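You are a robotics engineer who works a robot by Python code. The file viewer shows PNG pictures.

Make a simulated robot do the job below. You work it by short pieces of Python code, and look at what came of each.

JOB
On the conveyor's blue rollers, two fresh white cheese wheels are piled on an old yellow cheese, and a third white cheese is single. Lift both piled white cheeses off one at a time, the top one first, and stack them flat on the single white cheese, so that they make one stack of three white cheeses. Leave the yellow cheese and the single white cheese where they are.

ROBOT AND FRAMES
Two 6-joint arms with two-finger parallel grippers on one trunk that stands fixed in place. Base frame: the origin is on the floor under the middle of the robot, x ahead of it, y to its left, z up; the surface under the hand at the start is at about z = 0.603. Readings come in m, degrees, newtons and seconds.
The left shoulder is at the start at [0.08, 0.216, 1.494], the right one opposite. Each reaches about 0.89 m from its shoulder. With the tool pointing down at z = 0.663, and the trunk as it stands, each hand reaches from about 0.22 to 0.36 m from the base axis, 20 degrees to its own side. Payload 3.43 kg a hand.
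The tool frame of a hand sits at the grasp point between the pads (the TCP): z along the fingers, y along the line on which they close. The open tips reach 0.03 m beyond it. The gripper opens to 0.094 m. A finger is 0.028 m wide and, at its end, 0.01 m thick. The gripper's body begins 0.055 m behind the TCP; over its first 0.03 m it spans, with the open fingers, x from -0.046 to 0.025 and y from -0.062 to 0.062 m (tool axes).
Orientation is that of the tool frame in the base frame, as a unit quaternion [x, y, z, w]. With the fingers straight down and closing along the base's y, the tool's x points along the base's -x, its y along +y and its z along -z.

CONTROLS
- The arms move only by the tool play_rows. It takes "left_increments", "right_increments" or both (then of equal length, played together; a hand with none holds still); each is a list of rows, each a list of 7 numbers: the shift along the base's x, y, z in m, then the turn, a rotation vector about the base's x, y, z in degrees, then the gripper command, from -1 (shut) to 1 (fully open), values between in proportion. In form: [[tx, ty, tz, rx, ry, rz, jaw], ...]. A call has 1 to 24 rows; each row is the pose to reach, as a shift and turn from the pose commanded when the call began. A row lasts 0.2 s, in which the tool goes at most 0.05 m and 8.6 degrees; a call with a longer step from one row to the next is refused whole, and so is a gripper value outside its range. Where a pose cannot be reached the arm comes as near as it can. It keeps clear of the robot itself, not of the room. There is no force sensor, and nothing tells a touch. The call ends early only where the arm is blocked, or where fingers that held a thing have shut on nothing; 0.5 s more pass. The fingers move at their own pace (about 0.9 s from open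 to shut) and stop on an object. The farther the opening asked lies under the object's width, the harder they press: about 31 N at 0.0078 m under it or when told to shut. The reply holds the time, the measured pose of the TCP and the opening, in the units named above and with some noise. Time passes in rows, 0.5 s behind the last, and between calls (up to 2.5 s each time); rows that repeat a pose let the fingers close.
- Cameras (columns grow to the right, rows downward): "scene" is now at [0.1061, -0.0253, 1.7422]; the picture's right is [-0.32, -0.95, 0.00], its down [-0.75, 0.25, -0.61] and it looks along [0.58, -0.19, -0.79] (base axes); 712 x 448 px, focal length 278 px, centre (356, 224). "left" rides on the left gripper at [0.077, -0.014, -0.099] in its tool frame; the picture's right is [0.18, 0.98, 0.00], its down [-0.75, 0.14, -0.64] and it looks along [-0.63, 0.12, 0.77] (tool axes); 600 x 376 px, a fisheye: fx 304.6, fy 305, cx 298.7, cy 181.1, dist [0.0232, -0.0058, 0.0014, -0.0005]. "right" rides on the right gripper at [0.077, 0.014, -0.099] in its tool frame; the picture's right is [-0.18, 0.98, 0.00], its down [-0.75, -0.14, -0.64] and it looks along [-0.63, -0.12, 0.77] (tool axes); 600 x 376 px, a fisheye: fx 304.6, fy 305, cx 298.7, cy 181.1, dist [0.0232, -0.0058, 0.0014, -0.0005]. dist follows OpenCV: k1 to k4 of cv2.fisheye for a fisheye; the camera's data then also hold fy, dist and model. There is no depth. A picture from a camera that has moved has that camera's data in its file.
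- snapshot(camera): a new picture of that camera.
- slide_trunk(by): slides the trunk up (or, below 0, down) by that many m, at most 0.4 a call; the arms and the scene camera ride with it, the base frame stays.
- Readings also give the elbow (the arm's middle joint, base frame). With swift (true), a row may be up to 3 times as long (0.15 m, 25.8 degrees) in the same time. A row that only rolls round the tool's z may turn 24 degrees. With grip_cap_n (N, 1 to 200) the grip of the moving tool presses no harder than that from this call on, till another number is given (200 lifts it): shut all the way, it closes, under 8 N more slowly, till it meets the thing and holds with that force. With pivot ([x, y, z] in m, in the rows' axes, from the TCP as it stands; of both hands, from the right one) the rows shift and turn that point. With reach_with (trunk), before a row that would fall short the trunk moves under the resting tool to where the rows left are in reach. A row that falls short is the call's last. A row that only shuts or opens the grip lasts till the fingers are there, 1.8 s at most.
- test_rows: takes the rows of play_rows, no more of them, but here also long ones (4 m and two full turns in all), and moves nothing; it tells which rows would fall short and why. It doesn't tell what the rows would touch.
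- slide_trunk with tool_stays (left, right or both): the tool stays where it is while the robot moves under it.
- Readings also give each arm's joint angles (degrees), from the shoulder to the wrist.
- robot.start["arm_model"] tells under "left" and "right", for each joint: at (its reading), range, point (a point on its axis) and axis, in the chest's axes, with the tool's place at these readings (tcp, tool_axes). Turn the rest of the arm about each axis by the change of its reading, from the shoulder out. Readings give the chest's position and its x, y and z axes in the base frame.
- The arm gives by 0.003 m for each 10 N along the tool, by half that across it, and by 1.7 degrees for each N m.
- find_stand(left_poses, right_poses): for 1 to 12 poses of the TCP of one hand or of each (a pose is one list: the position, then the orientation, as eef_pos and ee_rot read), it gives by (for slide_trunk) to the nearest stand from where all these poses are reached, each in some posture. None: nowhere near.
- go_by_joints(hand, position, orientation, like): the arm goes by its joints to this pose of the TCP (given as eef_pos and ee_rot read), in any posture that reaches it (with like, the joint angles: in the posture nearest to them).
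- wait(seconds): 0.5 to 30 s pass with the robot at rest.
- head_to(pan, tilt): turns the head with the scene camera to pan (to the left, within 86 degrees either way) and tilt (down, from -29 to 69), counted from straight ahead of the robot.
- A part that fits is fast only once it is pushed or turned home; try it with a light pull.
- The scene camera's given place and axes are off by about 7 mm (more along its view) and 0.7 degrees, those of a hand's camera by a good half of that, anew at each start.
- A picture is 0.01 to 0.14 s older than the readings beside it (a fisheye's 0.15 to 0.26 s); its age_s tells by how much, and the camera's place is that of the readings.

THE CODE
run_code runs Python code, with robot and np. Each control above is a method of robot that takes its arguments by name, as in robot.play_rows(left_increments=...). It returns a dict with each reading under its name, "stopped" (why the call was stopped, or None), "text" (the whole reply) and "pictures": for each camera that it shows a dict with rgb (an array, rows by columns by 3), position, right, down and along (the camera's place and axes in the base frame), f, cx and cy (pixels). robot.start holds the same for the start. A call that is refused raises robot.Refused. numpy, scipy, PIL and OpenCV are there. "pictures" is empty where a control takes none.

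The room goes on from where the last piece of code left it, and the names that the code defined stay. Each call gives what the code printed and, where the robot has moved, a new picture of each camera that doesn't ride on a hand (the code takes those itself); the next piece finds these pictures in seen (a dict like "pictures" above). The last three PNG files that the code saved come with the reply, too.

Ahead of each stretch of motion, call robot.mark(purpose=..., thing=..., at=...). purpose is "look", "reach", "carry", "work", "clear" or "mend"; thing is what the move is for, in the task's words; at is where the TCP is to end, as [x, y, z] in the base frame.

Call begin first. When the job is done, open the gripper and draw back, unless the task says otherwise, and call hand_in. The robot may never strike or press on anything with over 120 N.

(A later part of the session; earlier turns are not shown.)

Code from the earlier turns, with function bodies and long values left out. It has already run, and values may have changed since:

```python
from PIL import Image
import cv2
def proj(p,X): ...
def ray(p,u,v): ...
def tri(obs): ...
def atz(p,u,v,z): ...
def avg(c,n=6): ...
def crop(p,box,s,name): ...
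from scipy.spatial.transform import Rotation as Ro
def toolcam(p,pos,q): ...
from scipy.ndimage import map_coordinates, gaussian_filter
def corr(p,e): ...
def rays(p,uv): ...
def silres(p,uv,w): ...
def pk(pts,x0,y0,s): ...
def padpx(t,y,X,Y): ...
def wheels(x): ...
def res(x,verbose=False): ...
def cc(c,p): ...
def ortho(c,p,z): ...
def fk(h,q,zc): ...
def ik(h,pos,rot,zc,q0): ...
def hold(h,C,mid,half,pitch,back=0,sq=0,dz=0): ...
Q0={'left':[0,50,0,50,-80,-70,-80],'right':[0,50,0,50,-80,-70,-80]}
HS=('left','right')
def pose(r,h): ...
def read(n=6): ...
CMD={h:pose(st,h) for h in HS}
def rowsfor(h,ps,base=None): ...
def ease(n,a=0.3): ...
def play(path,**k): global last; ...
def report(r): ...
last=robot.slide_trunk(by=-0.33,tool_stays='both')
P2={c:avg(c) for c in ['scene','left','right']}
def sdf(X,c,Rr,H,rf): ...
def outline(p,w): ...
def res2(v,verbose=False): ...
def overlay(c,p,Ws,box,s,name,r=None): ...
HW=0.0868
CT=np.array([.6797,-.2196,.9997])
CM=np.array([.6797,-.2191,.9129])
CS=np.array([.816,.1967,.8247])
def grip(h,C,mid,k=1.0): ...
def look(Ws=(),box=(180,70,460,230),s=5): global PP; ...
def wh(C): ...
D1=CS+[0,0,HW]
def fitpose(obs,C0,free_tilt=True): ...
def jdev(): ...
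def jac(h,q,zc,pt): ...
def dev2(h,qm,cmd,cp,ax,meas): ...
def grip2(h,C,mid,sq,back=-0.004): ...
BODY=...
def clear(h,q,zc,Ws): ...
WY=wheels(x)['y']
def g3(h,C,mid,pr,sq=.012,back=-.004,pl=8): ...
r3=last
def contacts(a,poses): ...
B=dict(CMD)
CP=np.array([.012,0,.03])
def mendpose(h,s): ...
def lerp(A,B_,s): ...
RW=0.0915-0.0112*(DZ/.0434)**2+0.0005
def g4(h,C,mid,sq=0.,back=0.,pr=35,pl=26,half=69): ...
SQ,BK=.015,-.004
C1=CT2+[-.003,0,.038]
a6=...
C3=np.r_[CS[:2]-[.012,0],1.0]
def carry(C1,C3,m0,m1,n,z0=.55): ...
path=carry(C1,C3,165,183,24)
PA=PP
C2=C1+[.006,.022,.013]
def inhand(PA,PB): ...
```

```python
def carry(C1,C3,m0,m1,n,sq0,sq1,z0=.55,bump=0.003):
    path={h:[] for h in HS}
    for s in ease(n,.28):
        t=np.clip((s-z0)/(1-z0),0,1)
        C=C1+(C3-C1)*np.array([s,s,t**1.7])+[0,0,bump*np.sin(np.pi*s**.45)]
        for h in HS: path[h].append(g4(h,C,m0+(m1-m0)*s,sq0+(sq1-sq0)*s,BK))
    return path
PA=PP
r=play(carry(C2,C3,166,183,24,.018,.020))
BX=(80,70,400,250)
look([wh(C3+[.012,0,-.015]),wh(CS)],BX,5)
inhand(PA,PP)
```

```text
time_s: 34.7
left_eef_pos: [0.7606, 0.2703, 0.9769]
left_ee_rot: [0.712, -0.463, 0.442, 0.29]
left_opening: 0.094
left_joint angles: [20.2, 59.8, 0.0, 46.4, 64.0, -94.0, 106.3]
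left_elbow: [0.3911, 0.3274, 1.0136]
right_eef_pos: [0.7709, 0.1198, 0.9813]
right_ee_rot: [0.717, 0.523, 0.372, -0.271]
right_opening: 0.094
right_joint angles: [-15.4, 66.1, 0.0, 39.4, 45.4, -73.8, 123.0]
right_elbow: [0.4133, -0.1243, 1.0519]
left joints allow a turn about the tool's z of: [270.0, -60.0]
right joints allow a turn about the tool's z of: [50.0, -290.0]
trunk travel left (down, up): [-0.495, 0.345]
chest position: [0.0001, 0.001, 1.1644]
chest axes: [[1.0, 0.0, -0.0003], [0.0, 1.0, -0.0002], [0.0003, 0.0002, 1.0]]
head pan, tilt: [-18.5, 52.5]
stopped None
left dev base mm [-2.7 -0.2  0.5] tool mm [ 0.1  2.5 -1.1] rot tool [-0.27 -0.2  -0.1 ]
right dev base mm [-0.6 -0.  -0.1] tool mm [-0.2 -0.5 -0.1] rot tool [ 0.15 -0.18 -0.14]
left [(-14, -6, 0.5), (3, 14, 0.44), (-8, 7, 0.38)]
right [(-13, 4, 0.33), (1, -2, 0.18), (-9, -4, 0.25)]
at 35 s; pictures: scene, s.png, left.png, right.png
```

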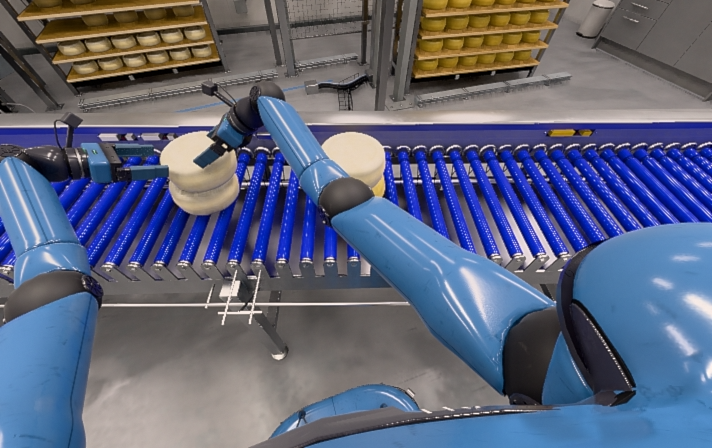

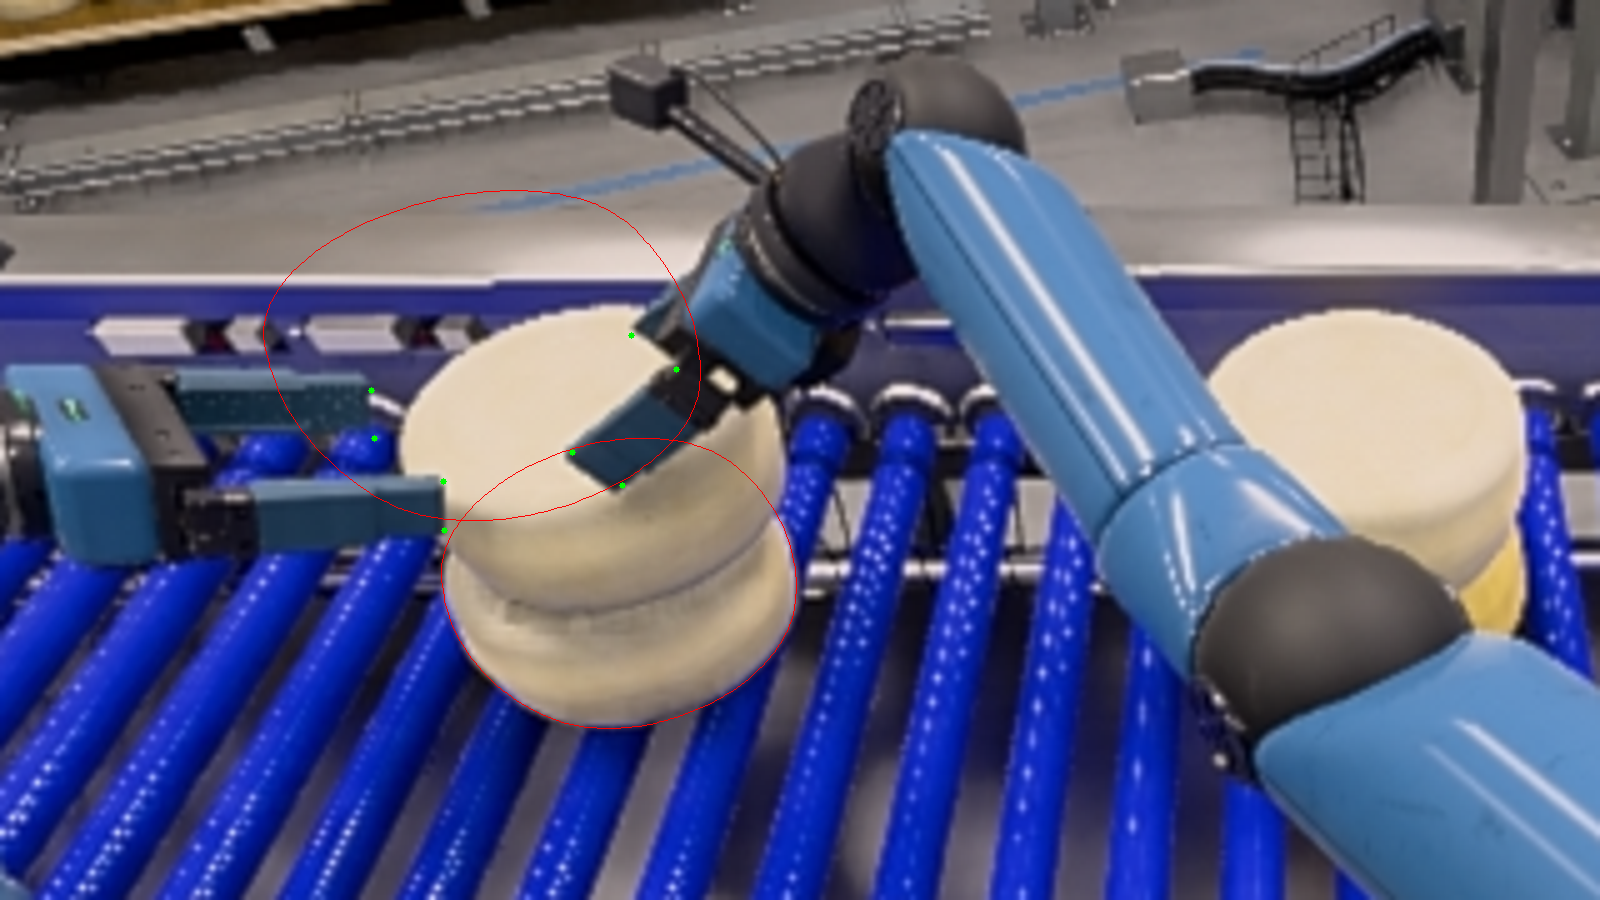

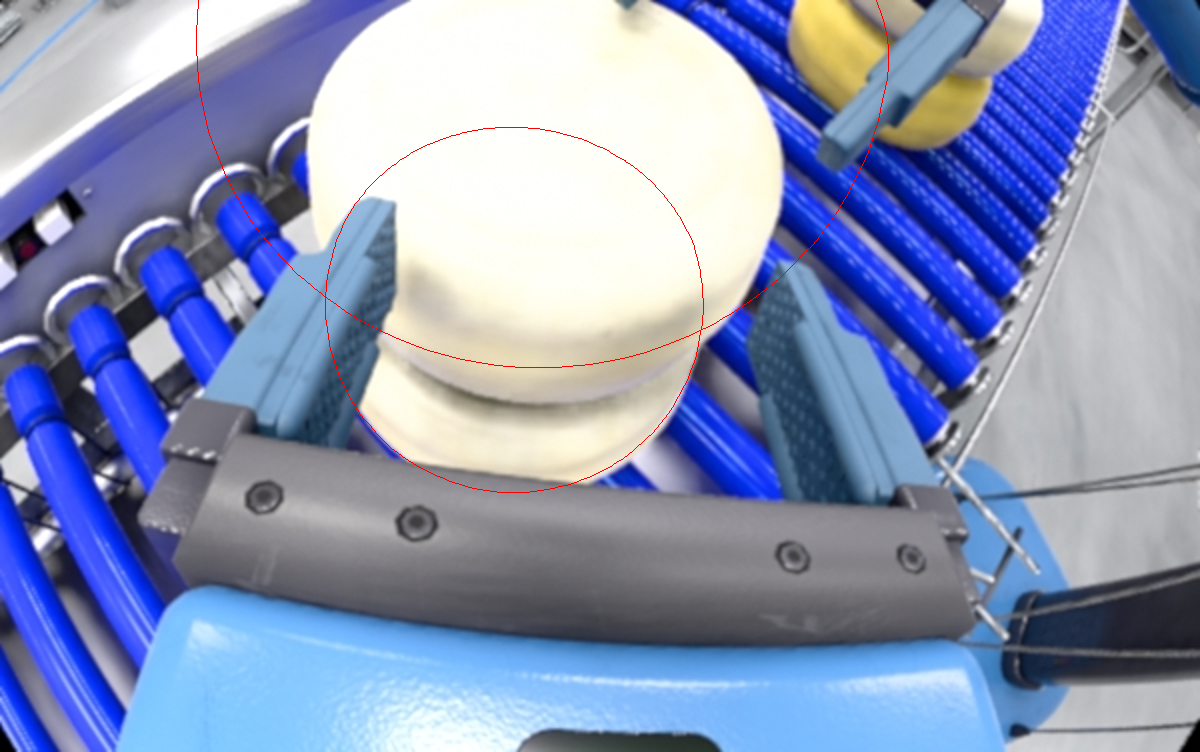

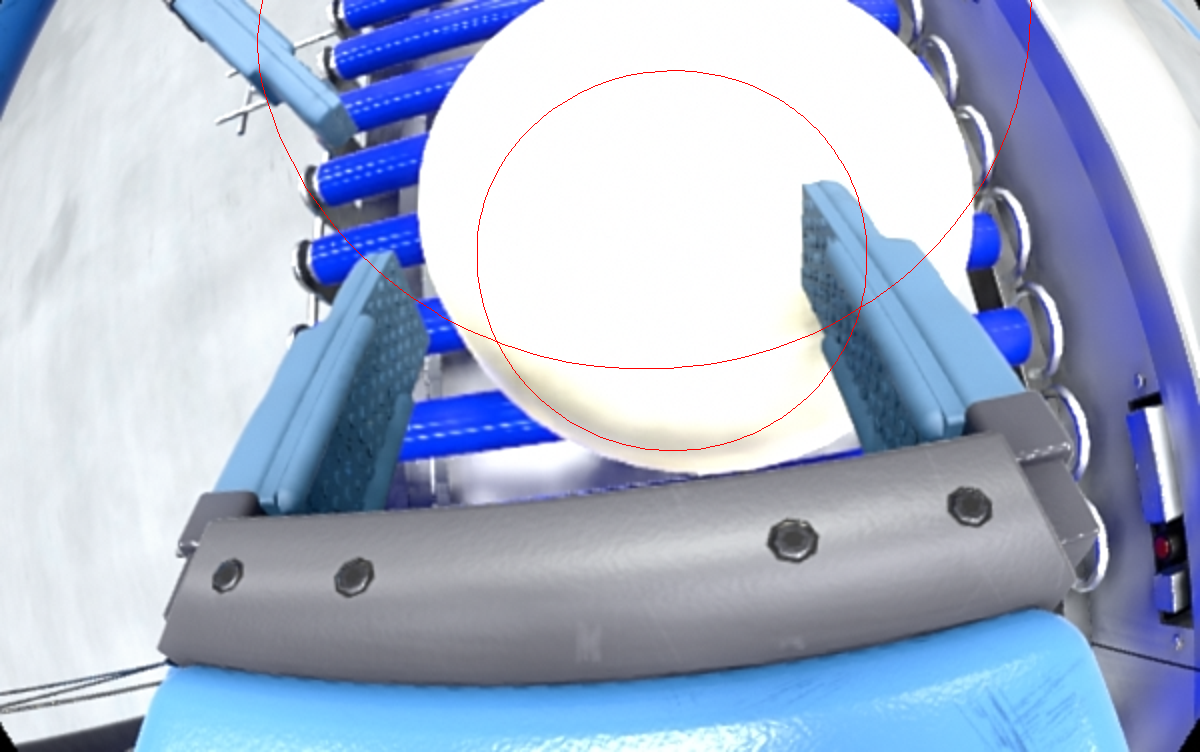

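```python
a7=fitpose([('scene',PP['scene'],pk([(399,450),(408,405),(450,358),(510,326),(570,310),(620,306),(778,420),(784,470),(768,525),(720,570),(650,603),(580,614),(520,605),(470,572)],80,70,5)),
('left',PP['left'],pk([(390,12),(345,50),(316,100),(307,160),(315,230),(410,363),(470,394),(540,405),(610,397),(670,369),(730,312),(768,245),(783,180),(772,115),(738,62),(690,22)],0,0,2)),
('right',PP['right'],pk([(525,10),(475,52),(438,110),(419,180),(423,260),(450,325),(500,388),(560,437),(630,466),(700,476),(780,468),(840,452),(972,240),(968,175),(945,110),(905,50),(865,12)],0,0,2))],D1+[.006,-.02,0])
print(a7[:3]-D1)
contacts(a7,{h:pose(last,h) for h in HS})
overlay('scene',PP['scene'],[wh(a7[:3]),wh(CS),wh(CM),WY],(140,110,400,230),6,'s.png',last)
overlay('left',PP['left'],[wh(a7[:3]),wh(CS),wh(CM),WY],(0,0,600,376),2,'left.png',last)
```

```text
centre [0.8188 0.1768 0.9072] tilt [1.9 0.8] rms 1.52
[ 0.0028 -0.0199 -0.0043]
left | far  | z 65.9 gap 25.0 | z 53.6 gap 17.3 | z 41.3 gap 14.1
left | near | z 66.4 gap 33.8 | z 54.1 gap 29.3 | z 41.8 gap 28.3
right | near | z 67.6 gap 26.4 | z 56.8 gap 18.3 | z 46.0 gap 13.8
right | far  | z 69.9 gap 26.5 | z 59.1 gap 15.7 | z 48.2 gap 4.8
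at 35 s; pictures: s.png, left.png
```

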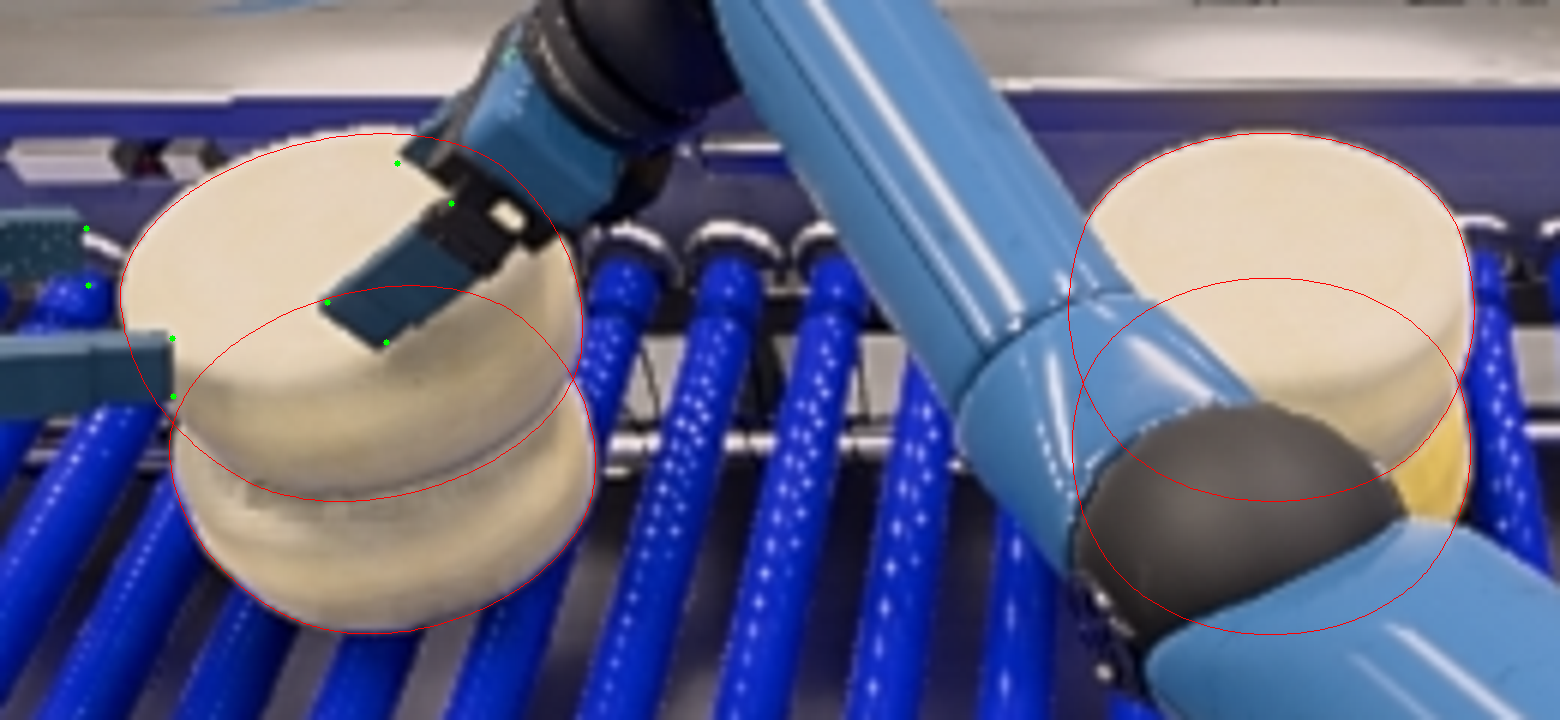

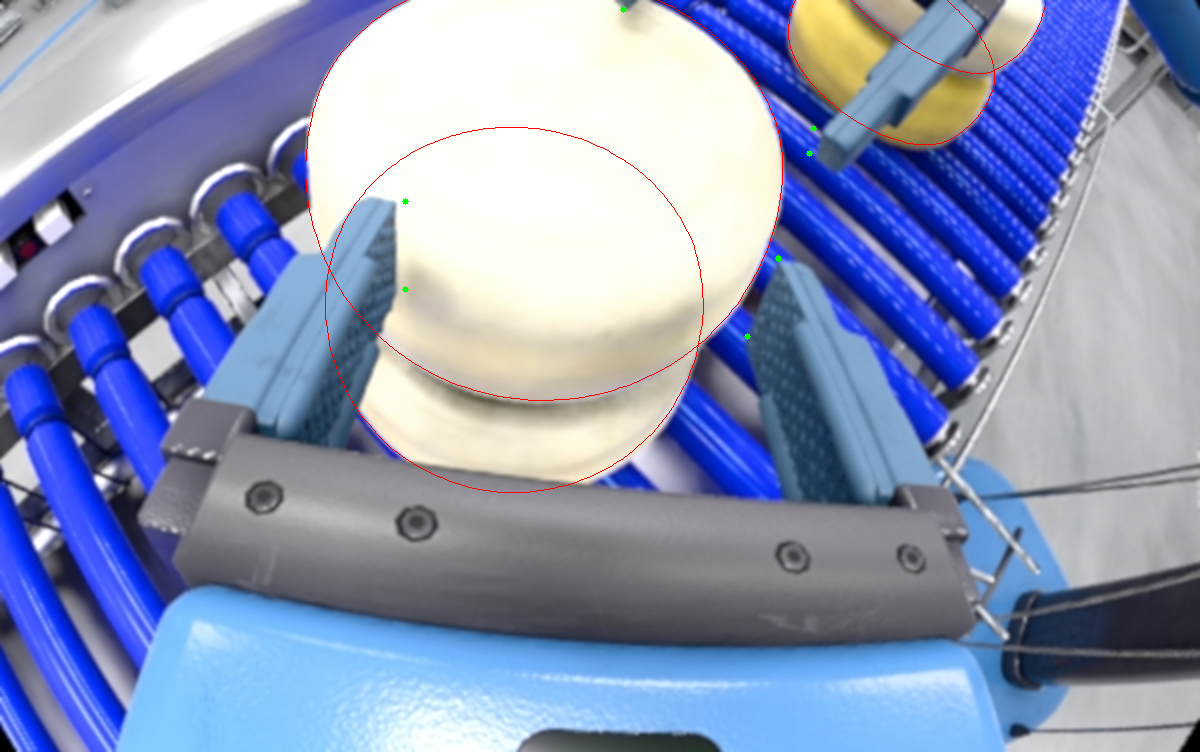

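```python
from scipy.interpolate import CubicSpline, PchipInterpolator
from scipy.spatial.transform import Slerp
def through(keys,n,a=.25):
    cs=np.array([p+r.apply(CP) for p,r in keys]);rs=Ro.concatenate([r for p,r in keys])
    d=np.linalg.norm(np.diff(cs,axis=0),axis=1)+0.15*(rs[1:]*rs[:-1].inv()).magnitude()
    t=np.r_[0,np.cumsum(d**.7)];t/=t[-1];f=PchipInterpolator(t,cs)
    g=PchipInterpolator(t,(rs*rs[0].inv()).as_rotvec())
    out=[]
    for s in ease(n,a):
        r=Ro.from_rotvec(g(s))*rs[0];out.append((f(s)-r.apply(CP),r))
    return out
def hp(h,C,phi,pitch,back=0,dz=0,R_=0.0925):
    global RW
    o=RW;RW=R_;T=hold(h,C,phi,0,pitch,back=back,dz=dz);RW=o;return T
CA=np.r_[a7[:2],D1[2]];dn=(D1-CA)/np.linalg.norm(D1-CA)
kR=[CMD['right'],hp('right',CA-dn*.006,249,35,dz=.058),hp('right',CA-dn*.009,248,35,dz=.004),hp('right',CA,248,35,dz=-.002),hp('right',D1+dn*.0055,248,35,dz=-.002)]
kL=[CMD['left'],hp('left',D1+[-.012,0,0],114,18,dz=.095)]
path={'left':through(kL,16),'right':through(kR,16,.2)}
def check(path,Ws,zc=1.164,step=1):
    for h in path:
        q=last[h+'_joint angles']
        for p,r in path[h][::-step][::-1]:
            q,e=ik(h,p,r,zc,q);print(h,p.round(3),q.round(0),round(e,4),[round(float(clear(h,q,zc,[w])),3) for w in Ws],'elbow',fk(h,q,zc)[2][3].round(2))
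check(path,[wh(CA),wh(CS),wh(CM)])
```

```text
left [0.763 0.271 0.976] [ 20.  60.   0.  46.  64. -93. 106.] 0.0 [0.015, 0.083, 0.365] elbow [0.39 0.33 1.02]
left [0.763 0.271 0.977] [ 20.  60.   0.  45.  64. -93. 106.] 0.0 [0.016, 0.084, 0.366] elbow [0.39 0.33 1.02]
left [0.763 0.273 0.979] [ 20.  60.   0.  45.  65. -93. 106.] 0.0 [0.019, 0.086, 0.368] elbow [0.39 0.33 1.02]
left [0.762 0.275 0.981] [ 21.  60.   0.  45.  65. -94. 105.] 0.0 [0.022, 0.088, 0.371] elbow [0.39 0.33 1.02]
left [0.762 0.278 0.983] [ 21.  60.   0.  45.  66. -94. 105.] 0.0 [0.025, 0.091, 0.374] elbow [0.39 0.34 1.02]
left [0.762 0.28  0.986] [ 21.  61.   0.  45.  67. -94. 105.] 0.0 [0.028, 0.094, 0.376] elbow [0.39 0.34 1.02]
left [0.761 0.282 0.988] [ 22.  61.   0.  44.  67. -94. 105.] 0.0 [0.031, 0.097, 0.378] elbow [0.39 0.34 1.02]
left [0.761 0.285 0.99 ] [ 22.  61.   0.  44.  68. -94. 105.] 0.0 [0.034, 0.1, 0.38] elbow [0.39 0.34 1.02]
left [0.76  0.287 0.993] [ 22.  61.   0.  44.  69. -94. 105.] 0.0 [0.037, 0.102, 0.382] elbow [0.39 0.34 1.02]
left [0.76  0.29  0.995] [ 22.  61.   0.  44.  70. -94. 104.] 0.0 [0.04, 0.105, 0.385] elbow [0.39 0.34 1.02]
left [0.76  0.292 0.997] [ 23.  61.   0.  43.  70. -94. 104.] 0.0 [0.043, 0.108, 0.387] elbow [0.39 0.35 1.02]
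left [0.759 0.294 1.   ] [ 23.  62.   0.  43.  71. -94. 104.] 0.0 [0.046, 0.111, 0.389] elbow [0.39 0.35 1.02]
left [0.759 0.296 1.002] [ 23.  62.   0.  43.  72. -94. 104.] 0.0 [0.049, 0.114, 0.391] elbow [0.39 0.35 1.03]
left [0.759 0.298 1.004] [ 23.  62.   0.  42.  72. -94. 104.] 0.0 [0.052, 0.116, 0.393] elbow [0.39 0.35 1.03]
left [0.759 0.299 1.004] [ 24.  62.   0.  42.  72. -94. 104.] 0.0 [0.053, 0.117, 0.394] elbow [0.39 0.35 1.03]
left [0.758 0.299 1.004] [ 24.  62.   0.  42.  72. -94. 104.] 0.0 [0.053, 0.117, 0.394] elbow [0.39 0.35 1.03]
right [0.772 0.118 0.981] [-15.  66.   0.  38.  46. -73. 122.] 0.0 [-0.002, 0.085, 0.098] elbow [ 0.41 -0.12  1.05]
right [0.773 0.111 0.981] [-15.  66.   0.  40.  46. -74. 123.] 0.0 [-0.002, 0.086, 0.094] elbow [ 0.41 -0.13  1.05]
right [0.775 0.097 0.981] [-13.  65.   0.  41.  46. -75. 123.] 0.0 [0.003, 0.089, 0.086] elbow [ 0.41 -0.14  1.04]
right [0.778 0.083 0.98 ] [-12.  64.   0.  43.  46. -76. 124.] 0.0 [0.016, 0.093, 0.079] elbow [ 0.41 -0.14  1.04]
right [0.779 0.073 0.979] [-12.  63.   0.  44.  46. -76. 124.] 0.0 [0.026, 0.095, 0.074] elbow [ 0.41 -0.15  1.03]
right [0.78  0.067 0.977] [-11.  63.   0.  45.  46. -76. 124.] 0.0 [0.029, 0.095, 0.071] elbow [ 0.41 -0.15  1.03]
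right [0.78  0.066 0.972] [-11.  62.   0.  46.  45. -76. 124.] 0.0 [0.027, 0.09, 0.067] elbow [ 0.41 -0.15  1.03]
right [0.779 0.066 0.958] [-11.  61.   0.  45.  46. -75. 123.] 0.0 [0.023, 0.08, 0.059] elbow [ 0.41 -0.15  1.02]
right [0.779 0.065 0.942] [-11.  60.   0.  44.  46. -73. 122.] 0.0 [0.022, 0.067, 0.048] elbow [ 0.41 -0.15  1.02]
right [0.779 0.065 0.928] [-11.  59.   0.  43.  46. -72. 121.] 0.0 [0.023, 0.058, 0.04] elbow [ 0.4  -0.15  1.01]
right [0.778 0.066 0.92 ] [-11.  59.   0.  43.  46. -71. 120.] 0.0 [0.024, 0.053, 0.036] elbow [ 0.4  -0.15  1.01]
right [0.777 0.074 0.917] [-12.  59.   0.  42.  46. -70. 120.] 0.0 [0.02, 0.047, 0.038] elbow [ 0.4  -0.15  1.01]
right [0.776 0.083 0.917] [-13.  59.   0.  41.  46. -69. 120.] 0.0 [0.011, 0.043, 0.044] elbow [ 0.4  -0.14  1.01]
right [0.774 0.093 0.917] [-14.  60.   0.  41.  46. -69. 121.] 0.0 [0.001, 0.039, 0.05] elbow [ 0.4  -0.14  1.01]
right [0.774 0.098 0.917] [-14.  60.   0.  41.  46. -68. 121.] 0.0 [-0.004, 0.035, 0.053] elbow [ 0.4  -0.13  1.01]
right [0.774 0.099 0.917] [-14.  60.   0.  40.  45. -68. 121.] 0.0 [-0.005, 0.034, 0.054] elbow [ 0.4  -0.13  1.01]
at 35 s; pictures: none, as the robot has not moved
```

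```python
kR=[CMD['right'],(CMD['right'][0]+[0,-.012,.010],CMD['right'][1]),hp('right',CA-dn*.004,249,35,dz=.055),hp('right',CA-dn*.007,248,35,dz=.006),hp('right',CA,248,35,dz=-.002),hp('right',(CA+D1)/2+dn*.003,248,35,dz=-.002),hp('right',D1+dn*.0055,248,35,dz=-.002)]
path={'left':through(kL,16),'right':through(kR,16,.15)}
robot.mark(purpose='mend',thing='white cheese lying off-centre on the single white cheese',at=kR[-1][0].round(4).tolist())
r=play(path)
look([wh(D1),wh(CS),wh(CM)],BX,5)
```

```text
time_s: 38.5
left_eef_pos: [0.7583, 0.3004, 1.0041]
left_ee_rot: [0.678, -0.441, 0.492, 0.322]
left_opening: 0.094
left_joint angles: [23.7, 61.9, 0.0, 42.2, 72.6, -94.3, 103.7]
left_elbow: [0.3894, 0.3496, 1.0272]
right_eef_pos: [0.7753, 0.0939, 0.9179]
right_ee_rot: [0.739, 0.491, 0.385, -0.254]
right_opening: 0.094
right_joint angles: [-14.0, 58.8, 0.0, 42.9, 44.5, -68.5, 122.8]
right_elbow: [0.3996, -0.1362, 1.0081]
left joints allow a turn about the tool's z of: [270.0, -60.0]
right joints allow a turn about the tool's z of: [50.0, -290.0]
trunk travel left (down, up): [-0.495, 0.345]
chest position: [-0.0006, -0.0011, 1.1637]
chest axes: [[1.0, -0.0002, -0.0003], [0.0002, 1.0, 0.0008], [0.0003, -0.0008, 1.0]]
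head pan, tilt: [-18.5, 52.5]
stopped None
left dev base mm [-0.2  1.5 -0.3] tool mm [-0.7 -0.4 -1.3] rot tool [-0.23  0.03 -0.09]
right dev base mm [ 1.7 -5.2  1. ] tool mm [-1.6  3.5 -4. ] rot tool [-0.81 -0.07  0.38]
at 39 s; pictures: scene, s.png, left.png, right.png
```

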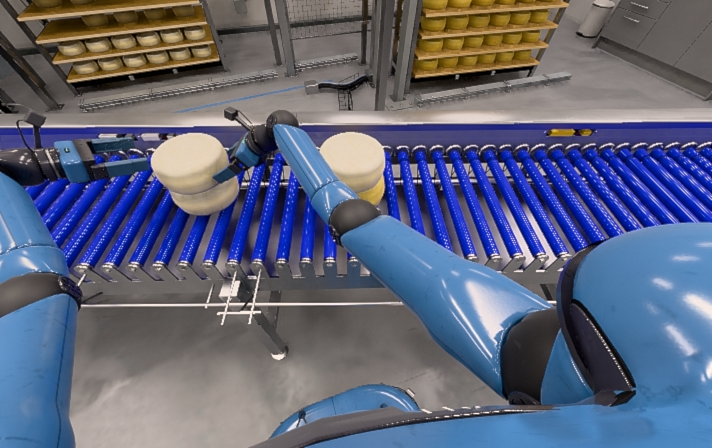

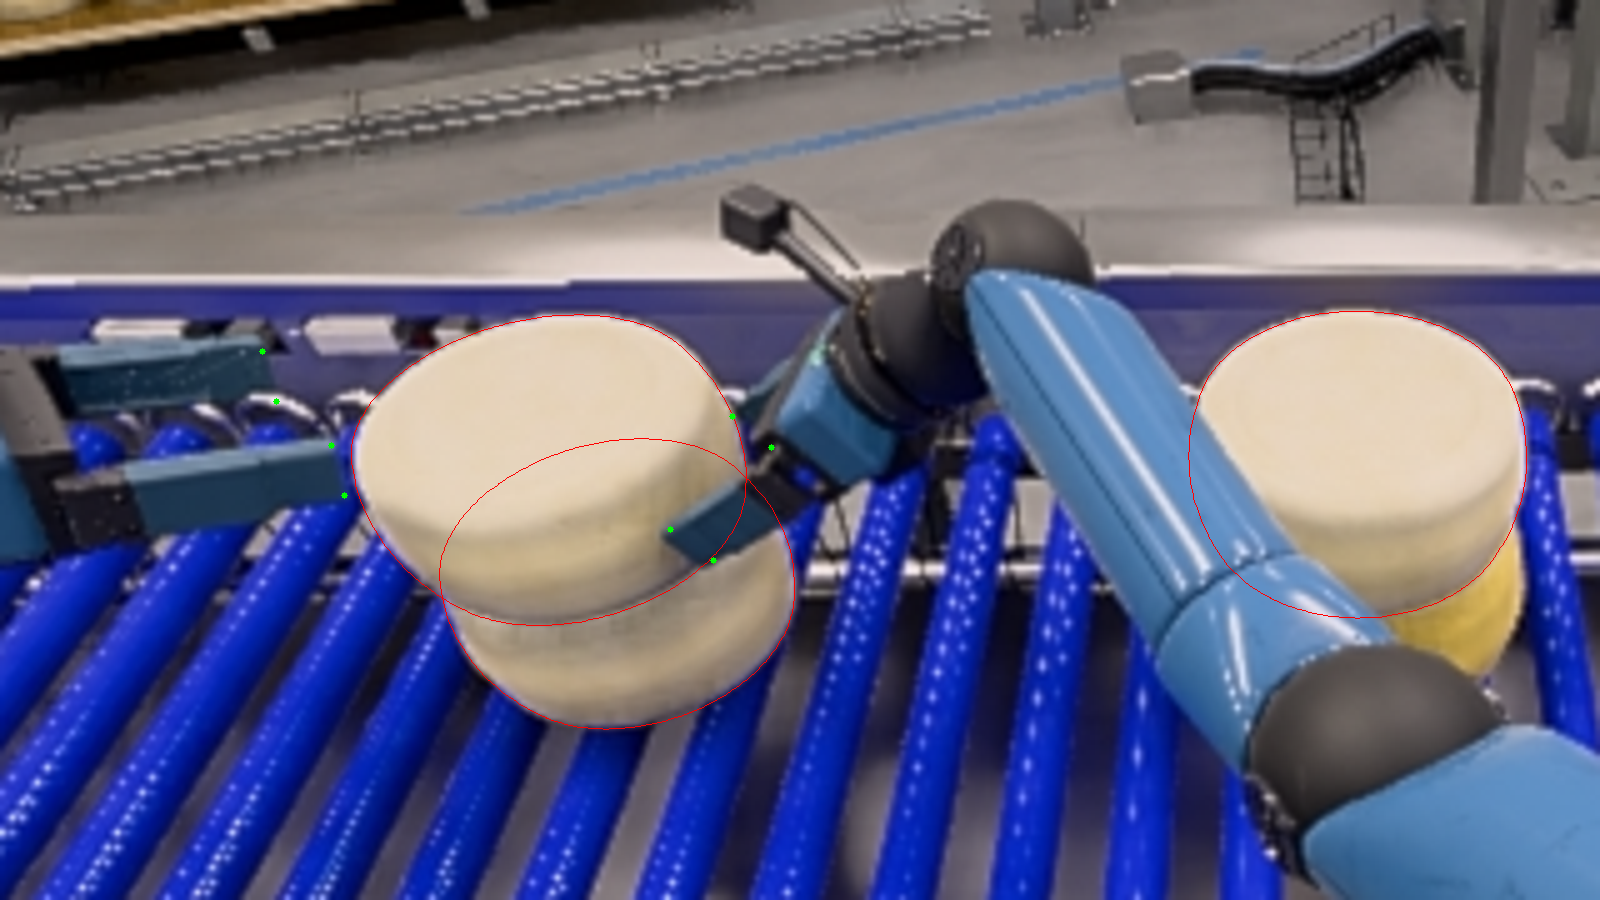

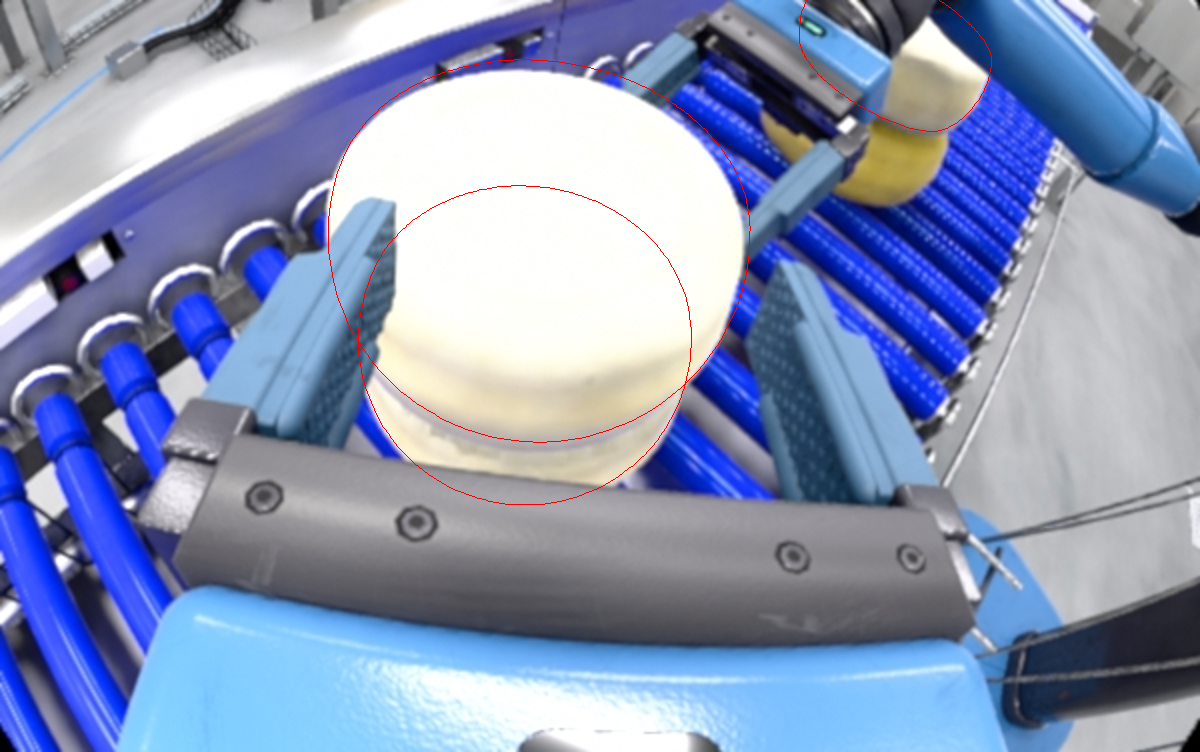

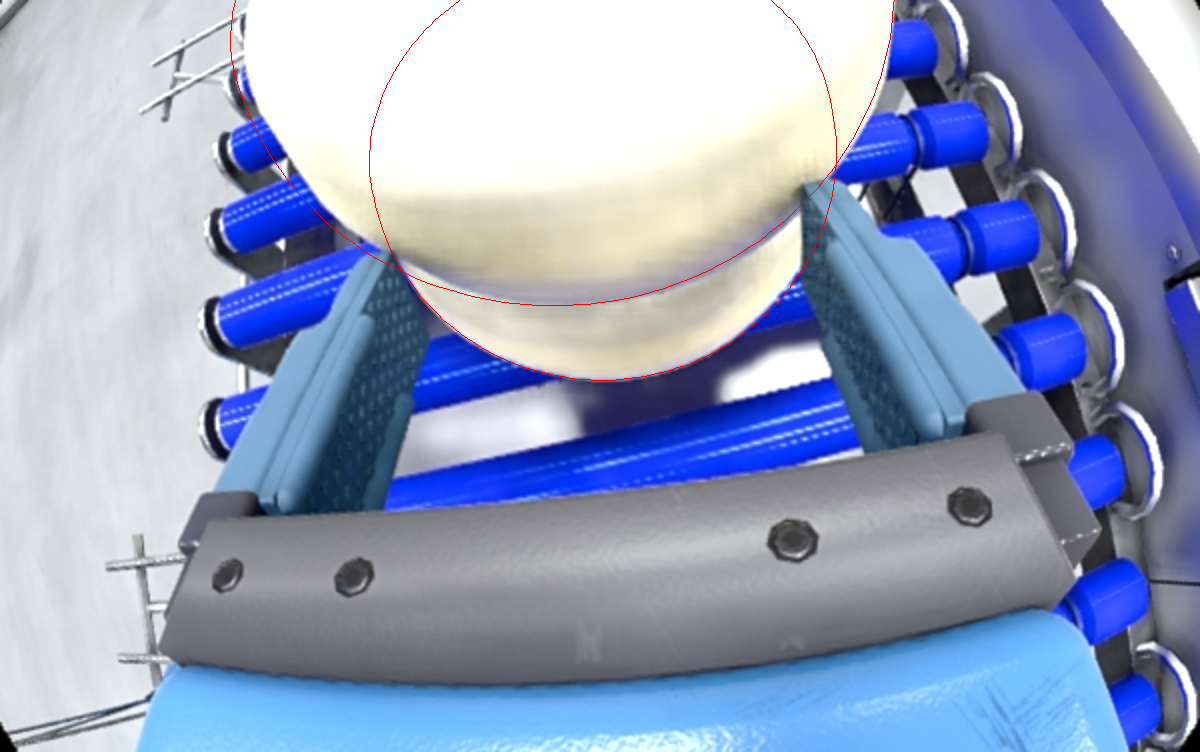

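```python
PN={c:avg(c,10) for c in ['scene','left','right']}
def unwrap(c,p,a,az0=0):
    az=np.radians(np.linspace(40,320,1120)+az0)
    z=np.linspace(.0434,-.0434,70);r=.0931-.0112*(z/.0434)**2;e=np.abs(z)-.0345;r-=np.where(e>0,.0089-np.sqrt(np.maximum(.0089**2-e**2,0)),0)
    rt=np.linspace(.03,r[0],40);r=np.r_[rt,r];z=np.r_[[.0434]*40,z]
    s=np.r_[0,np.cumsum(np.hypot(np.diff(r),np.diff(z)))];t=np.linspace(0,s[-1],230);r=np.interp(t,s,r);z=np.interp(t,s,z)
    nr,nz=-np.gradient(z),np.gradient(r);l=np.hypot(nr,nz);nr/=l;nz/=l
    def mk(r,z): return np.stack([np.outer(r,np.cos(az)),np.outer(r,np.sin(az)),np.outer(z,np.ones_like(az))],-1).reshape(-1,3)
    Rw=Ro.from_rotvec([a[3],a[4],0]);X=Rw.apply(mk(r,z))+a[:3];N=Rw.apply(mk(nr,nz));pc=cc(c,p)
    V=pc['position']-X;V/=np.linalg.norm(V,axis=1)[:,None];uv=proj(pc,X).astype(np.float32)-.5
    vis=(((V*N).sum(1)>.25)&(uv[:,1]>1)).reshape(230,-1)
    g=cv2.remap(p['rgb'][...,2].astype(np.float32),uv[:,0].reshape(230,-1),uv[:,1].reshape(230,-1),cv2.INTER_CUBIC)
    m=gaussian_filter(g*vis,(3,18))/np.maximum(gaussian_filter(vis*1.,(3,18)),1e-3)
    return np.where(vis,np.clip(128+(g-m)*14,0,255),0).astype(np.uint8)
aT=np.r_[CT-[0,0,.001],0,0];aN=np.r_[D1+[.001,.001,-.002],0,0];aM=np.r_[CM,0,0]
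Image.fromarray(np.vstack([unwrap(c,P2[c],aT) for c in ('left','scene','right')]+[unwrap(c,P2[c],aM) for c in ('left','right')])).save('before.png')
Image.fromarray(np.vstack([unwrap(c,PN[c],aN) for c in ('left','scene','right')]+[unwrap('scene',PN['scene'],aM)])).save('after.png')
crop(PN['left'],(160,120,380,260),6,'left.png')
```

```text
at 39 s; pictures: before.png, after.png, left.png
```

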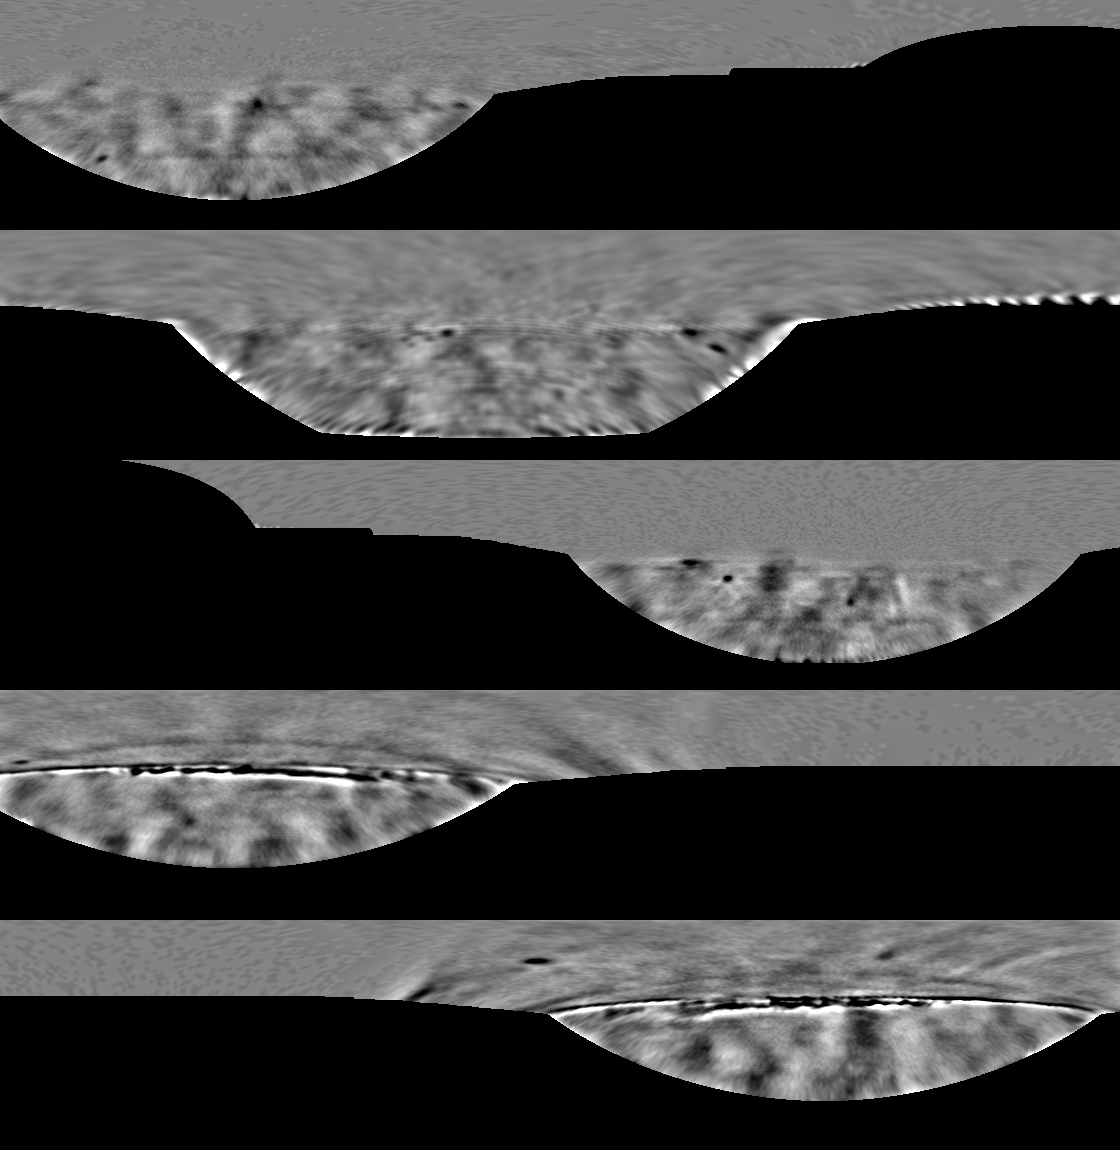

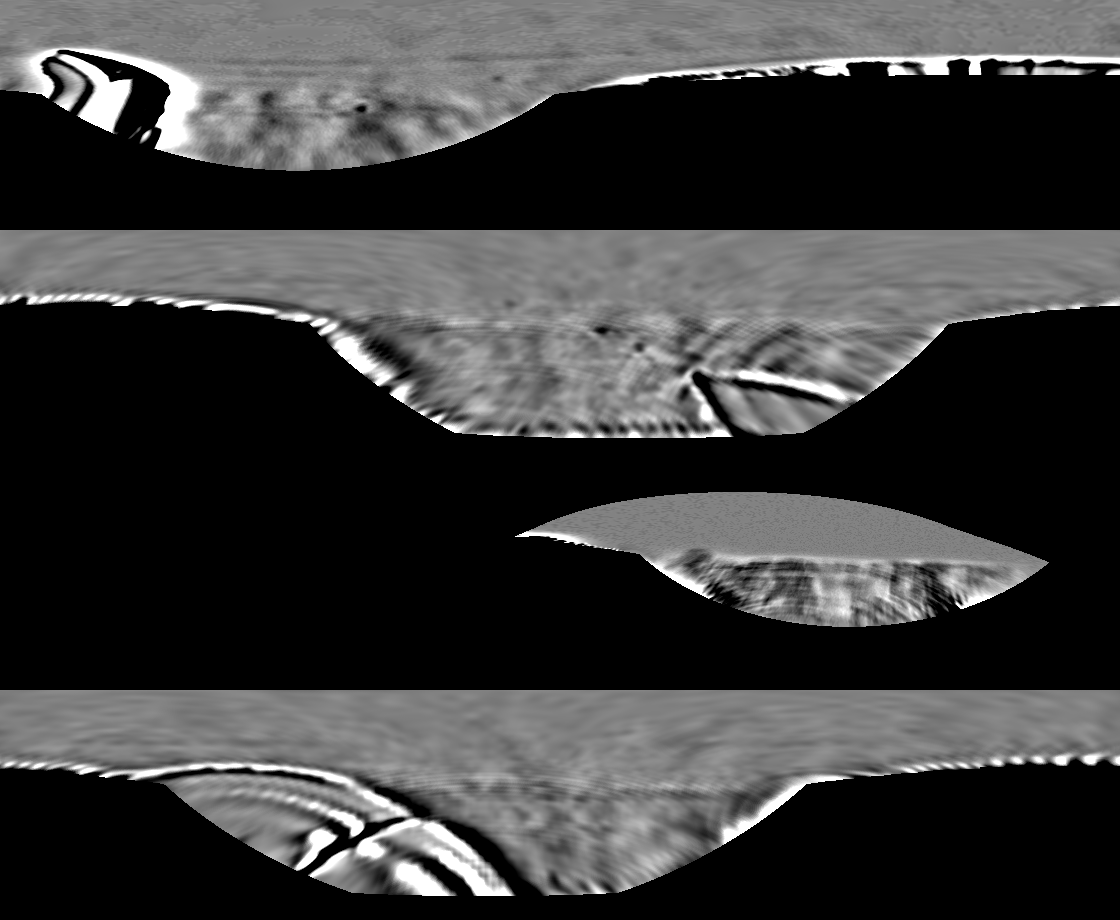

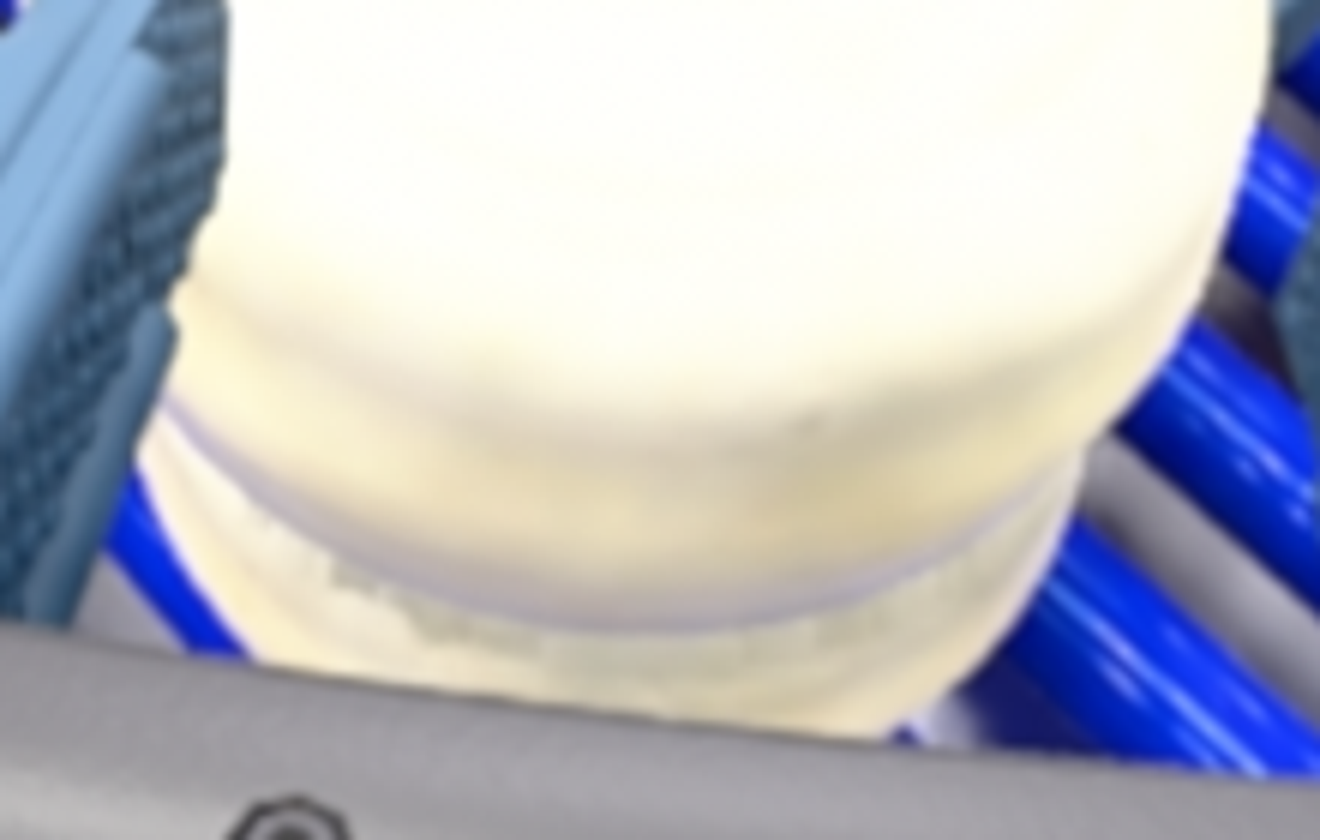

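```python
D2=CS+[0.0005,0.0005,2*HW]
def g5(h,C,mid,sq=0.,back=0.,half=69,pitch=-6.5,dz=-.012):
    sg=-1 if h=='left' else 1
    ph=np.radians(mid+sg*half);u=np.array([np.cos(ph),np.sin(ph),0]);up=np.array([0,0,1.]);pt=np.radians(pitch)
    z=-u*np.cos(pt)-up*np.sin(pt);xx=up*np.cos(pt)-u*np.sin(pt)
    rot=Ro.from_matrix(np.stack([xx,np.cross(z,xx),z],1))
    la=np.radians(mid+sg*90);lat=np.array([np.cos(la),np.sin(la),0])
    return np.array(C)+u*(0.0782+back)+up*dz-lat*sq-0.03*z,rot
def low(h,q,zc):
    p,r,pts=fk(h,q,zc);seg=np.vstack([np.linspace(pts[3],pts[4],6),np.linspace(pts[4],pts[5],20)])
    return min(seg[:,2].min()-.048,(p+r.apply(BODY))[:,2].min())-.781
for zc in (1.164,1.14):
  for mid in (168,175,183):
    for h in HS:
        q,e=ik(h,*g5(h,CM,mid,back=.015),zc,Q0[h]);print('pick',zc,mid,h,q.round(0),round(e,4),'over rollers',round(low(h,q,zc),3),'stack',round(clear(h,q,zc,[wh(CS),wh(D1)]),3),'yellow',round(clear(h,q,zc,[WY]),3),fk(h,q,zc)[2][3].round(3))
for zc in (1.164,1.14,1.11):
  for half in (67,68,69,70):
    o=[]
    for h in HS:
        for C,sq,bk,hf in ((D2,0,0,half),(D2+[-.008,0,.008],.02,-.004,half+1.5),(D2+[-.008,0,.045],.02,-.004,half+1.5)):
            q,e=ik(h,*g5(h,C,184,sq,bk,hf),zc,Q0[h]);o.append(f"{q[3]:.0f}({e*1000:.0f})")
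    print('dest',zc,half,o)
```

```text
pick 1.164 168 left [-12.  36.   0.  58.  96. -69.  91.] 0.0 over rollers 0.032 stack 0.081 yellow 0.032 [0.316 0.167 0.891]
pick 1.164 168 right [ 33.  25.   0.  76.  96. -89. 101.] 0.0 over rollers 0.005 stack 0.428 yellow 0.032 [ 0.235 -0.318  0.851]
pick 1.164 175 left [-13.  28.   0.  70.  93. -60.  96.] 0.0 over rollers 0.013 stack 0.12 yellow 0.032 [0.279 0.168 0.863]
pick 1.164 175 right [ 33.  32.   0.  64.  97. -96.  97.] 0.0 over rollers 0.023 stack 0.436 yellow 0.033 [ 0.269 -0.339  0.878]
pick 1.164 183 left [-16.  22.   0.  81.  88. -49. 101.] 0.0 over rollers -0.002 stack 0.152 yellow 0.032 [0.242 0.168 0.841]
pick 1.164 183 right [  32.   43.    0.   45.   96. -104.   89.] 0.0 over rollers 0.045 stack 0.443 yellow 0.033 [ 0.312 -0.362  0.924]
pick 1.14 168 left [-12.  36.   0.  62.  94. -69.  96.] 0.0 over rollers 0.015 stack 0.081 yellow 0.032 [0.315 0.167 0.867]
pick 1.14 168 right [ 33.  25.   0.  79.  96. -89. 105.] 0.0 over rollers -0.01 stack 0.428 yellow 0.032 [ 0.237 -0.319  0.829]
pick 1.14 175 left [-13.  29.   0.  74.  90. -60. 101.] 0.0 over rollers -0.003 stack 0.12 yellow 0.032 [0.28  0.168 0.84 ]
pick 1.14 175 right [ 33.  33.   0.  68.  98. -96. 101.] 0.0 over rollers 0.007 stack 0.436 yellow 0.033 [ 0.269 -0.339  0.854]
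pick 1.14 183 left [-16.  22.   0.  84.  84. -50. 106.] 0.0 over rollers -0.016 stack 0.152 yellow 0.032 [0.245 0.167 0.819]
pick 1.14 183 right [  32.   42.    0.   50.   97. -104.   94.] 0.0 over rollers 0.035 stack 0.443 yellow 0.033 [ 0.309 -0.36   0.897]
dest 1.164 67 ['23(0)', '33(0)', '41(0)', '28(0)', '26(0)', '36(0)']
dest 1.164 68 ['12(1)', '27(0)', '37(0)', '20(0)', '16(0)', '32(0)']
dest 1.164 69 ['12(5)', '16(0)', '32(0)', '12(2)', '12(3)', '27(0)']
dest 1.164 70 ['12(9)', '12(3)', '26(0)', '12(6)', '12(6)', '18(0)']
dest 1.14 67 ['32(0)', '38(0)', '44(0)', '35(0)', '33(0)', '40(0)']
dest 1.14 68 ['26(0)', '34(0)', '41(0)', '30(0)', '29(0)', '37(0)']
dest 1.14 69 ['12(0)', '29(0)', '37(0)', '24(0)', '22(0)', '33(0)']
dest 1.14 70 ['12(4)', '21(0)', '32(0)', '12(1)', '12(2)', '28(0)']
dest 1.11 67 ['38(0)', '43(0)', '47(0)', '41(0)', '39(0)', '44(0)']
dest 1.11 68 ['34(0)', '40(0)', '44(0)', '37(0)', '36(0)', '41(0)']
dest 1.11 69 ['29(0)', '36(0)', '41(0)', '33(0)', '31(0)', '37(0)']
dest 1.11 70 ['20(0)', '31(0)', '37(0)', '28(0)', '26(0)', '33(0)']
at 39 s; pictures: none, as the robot has not moved
```

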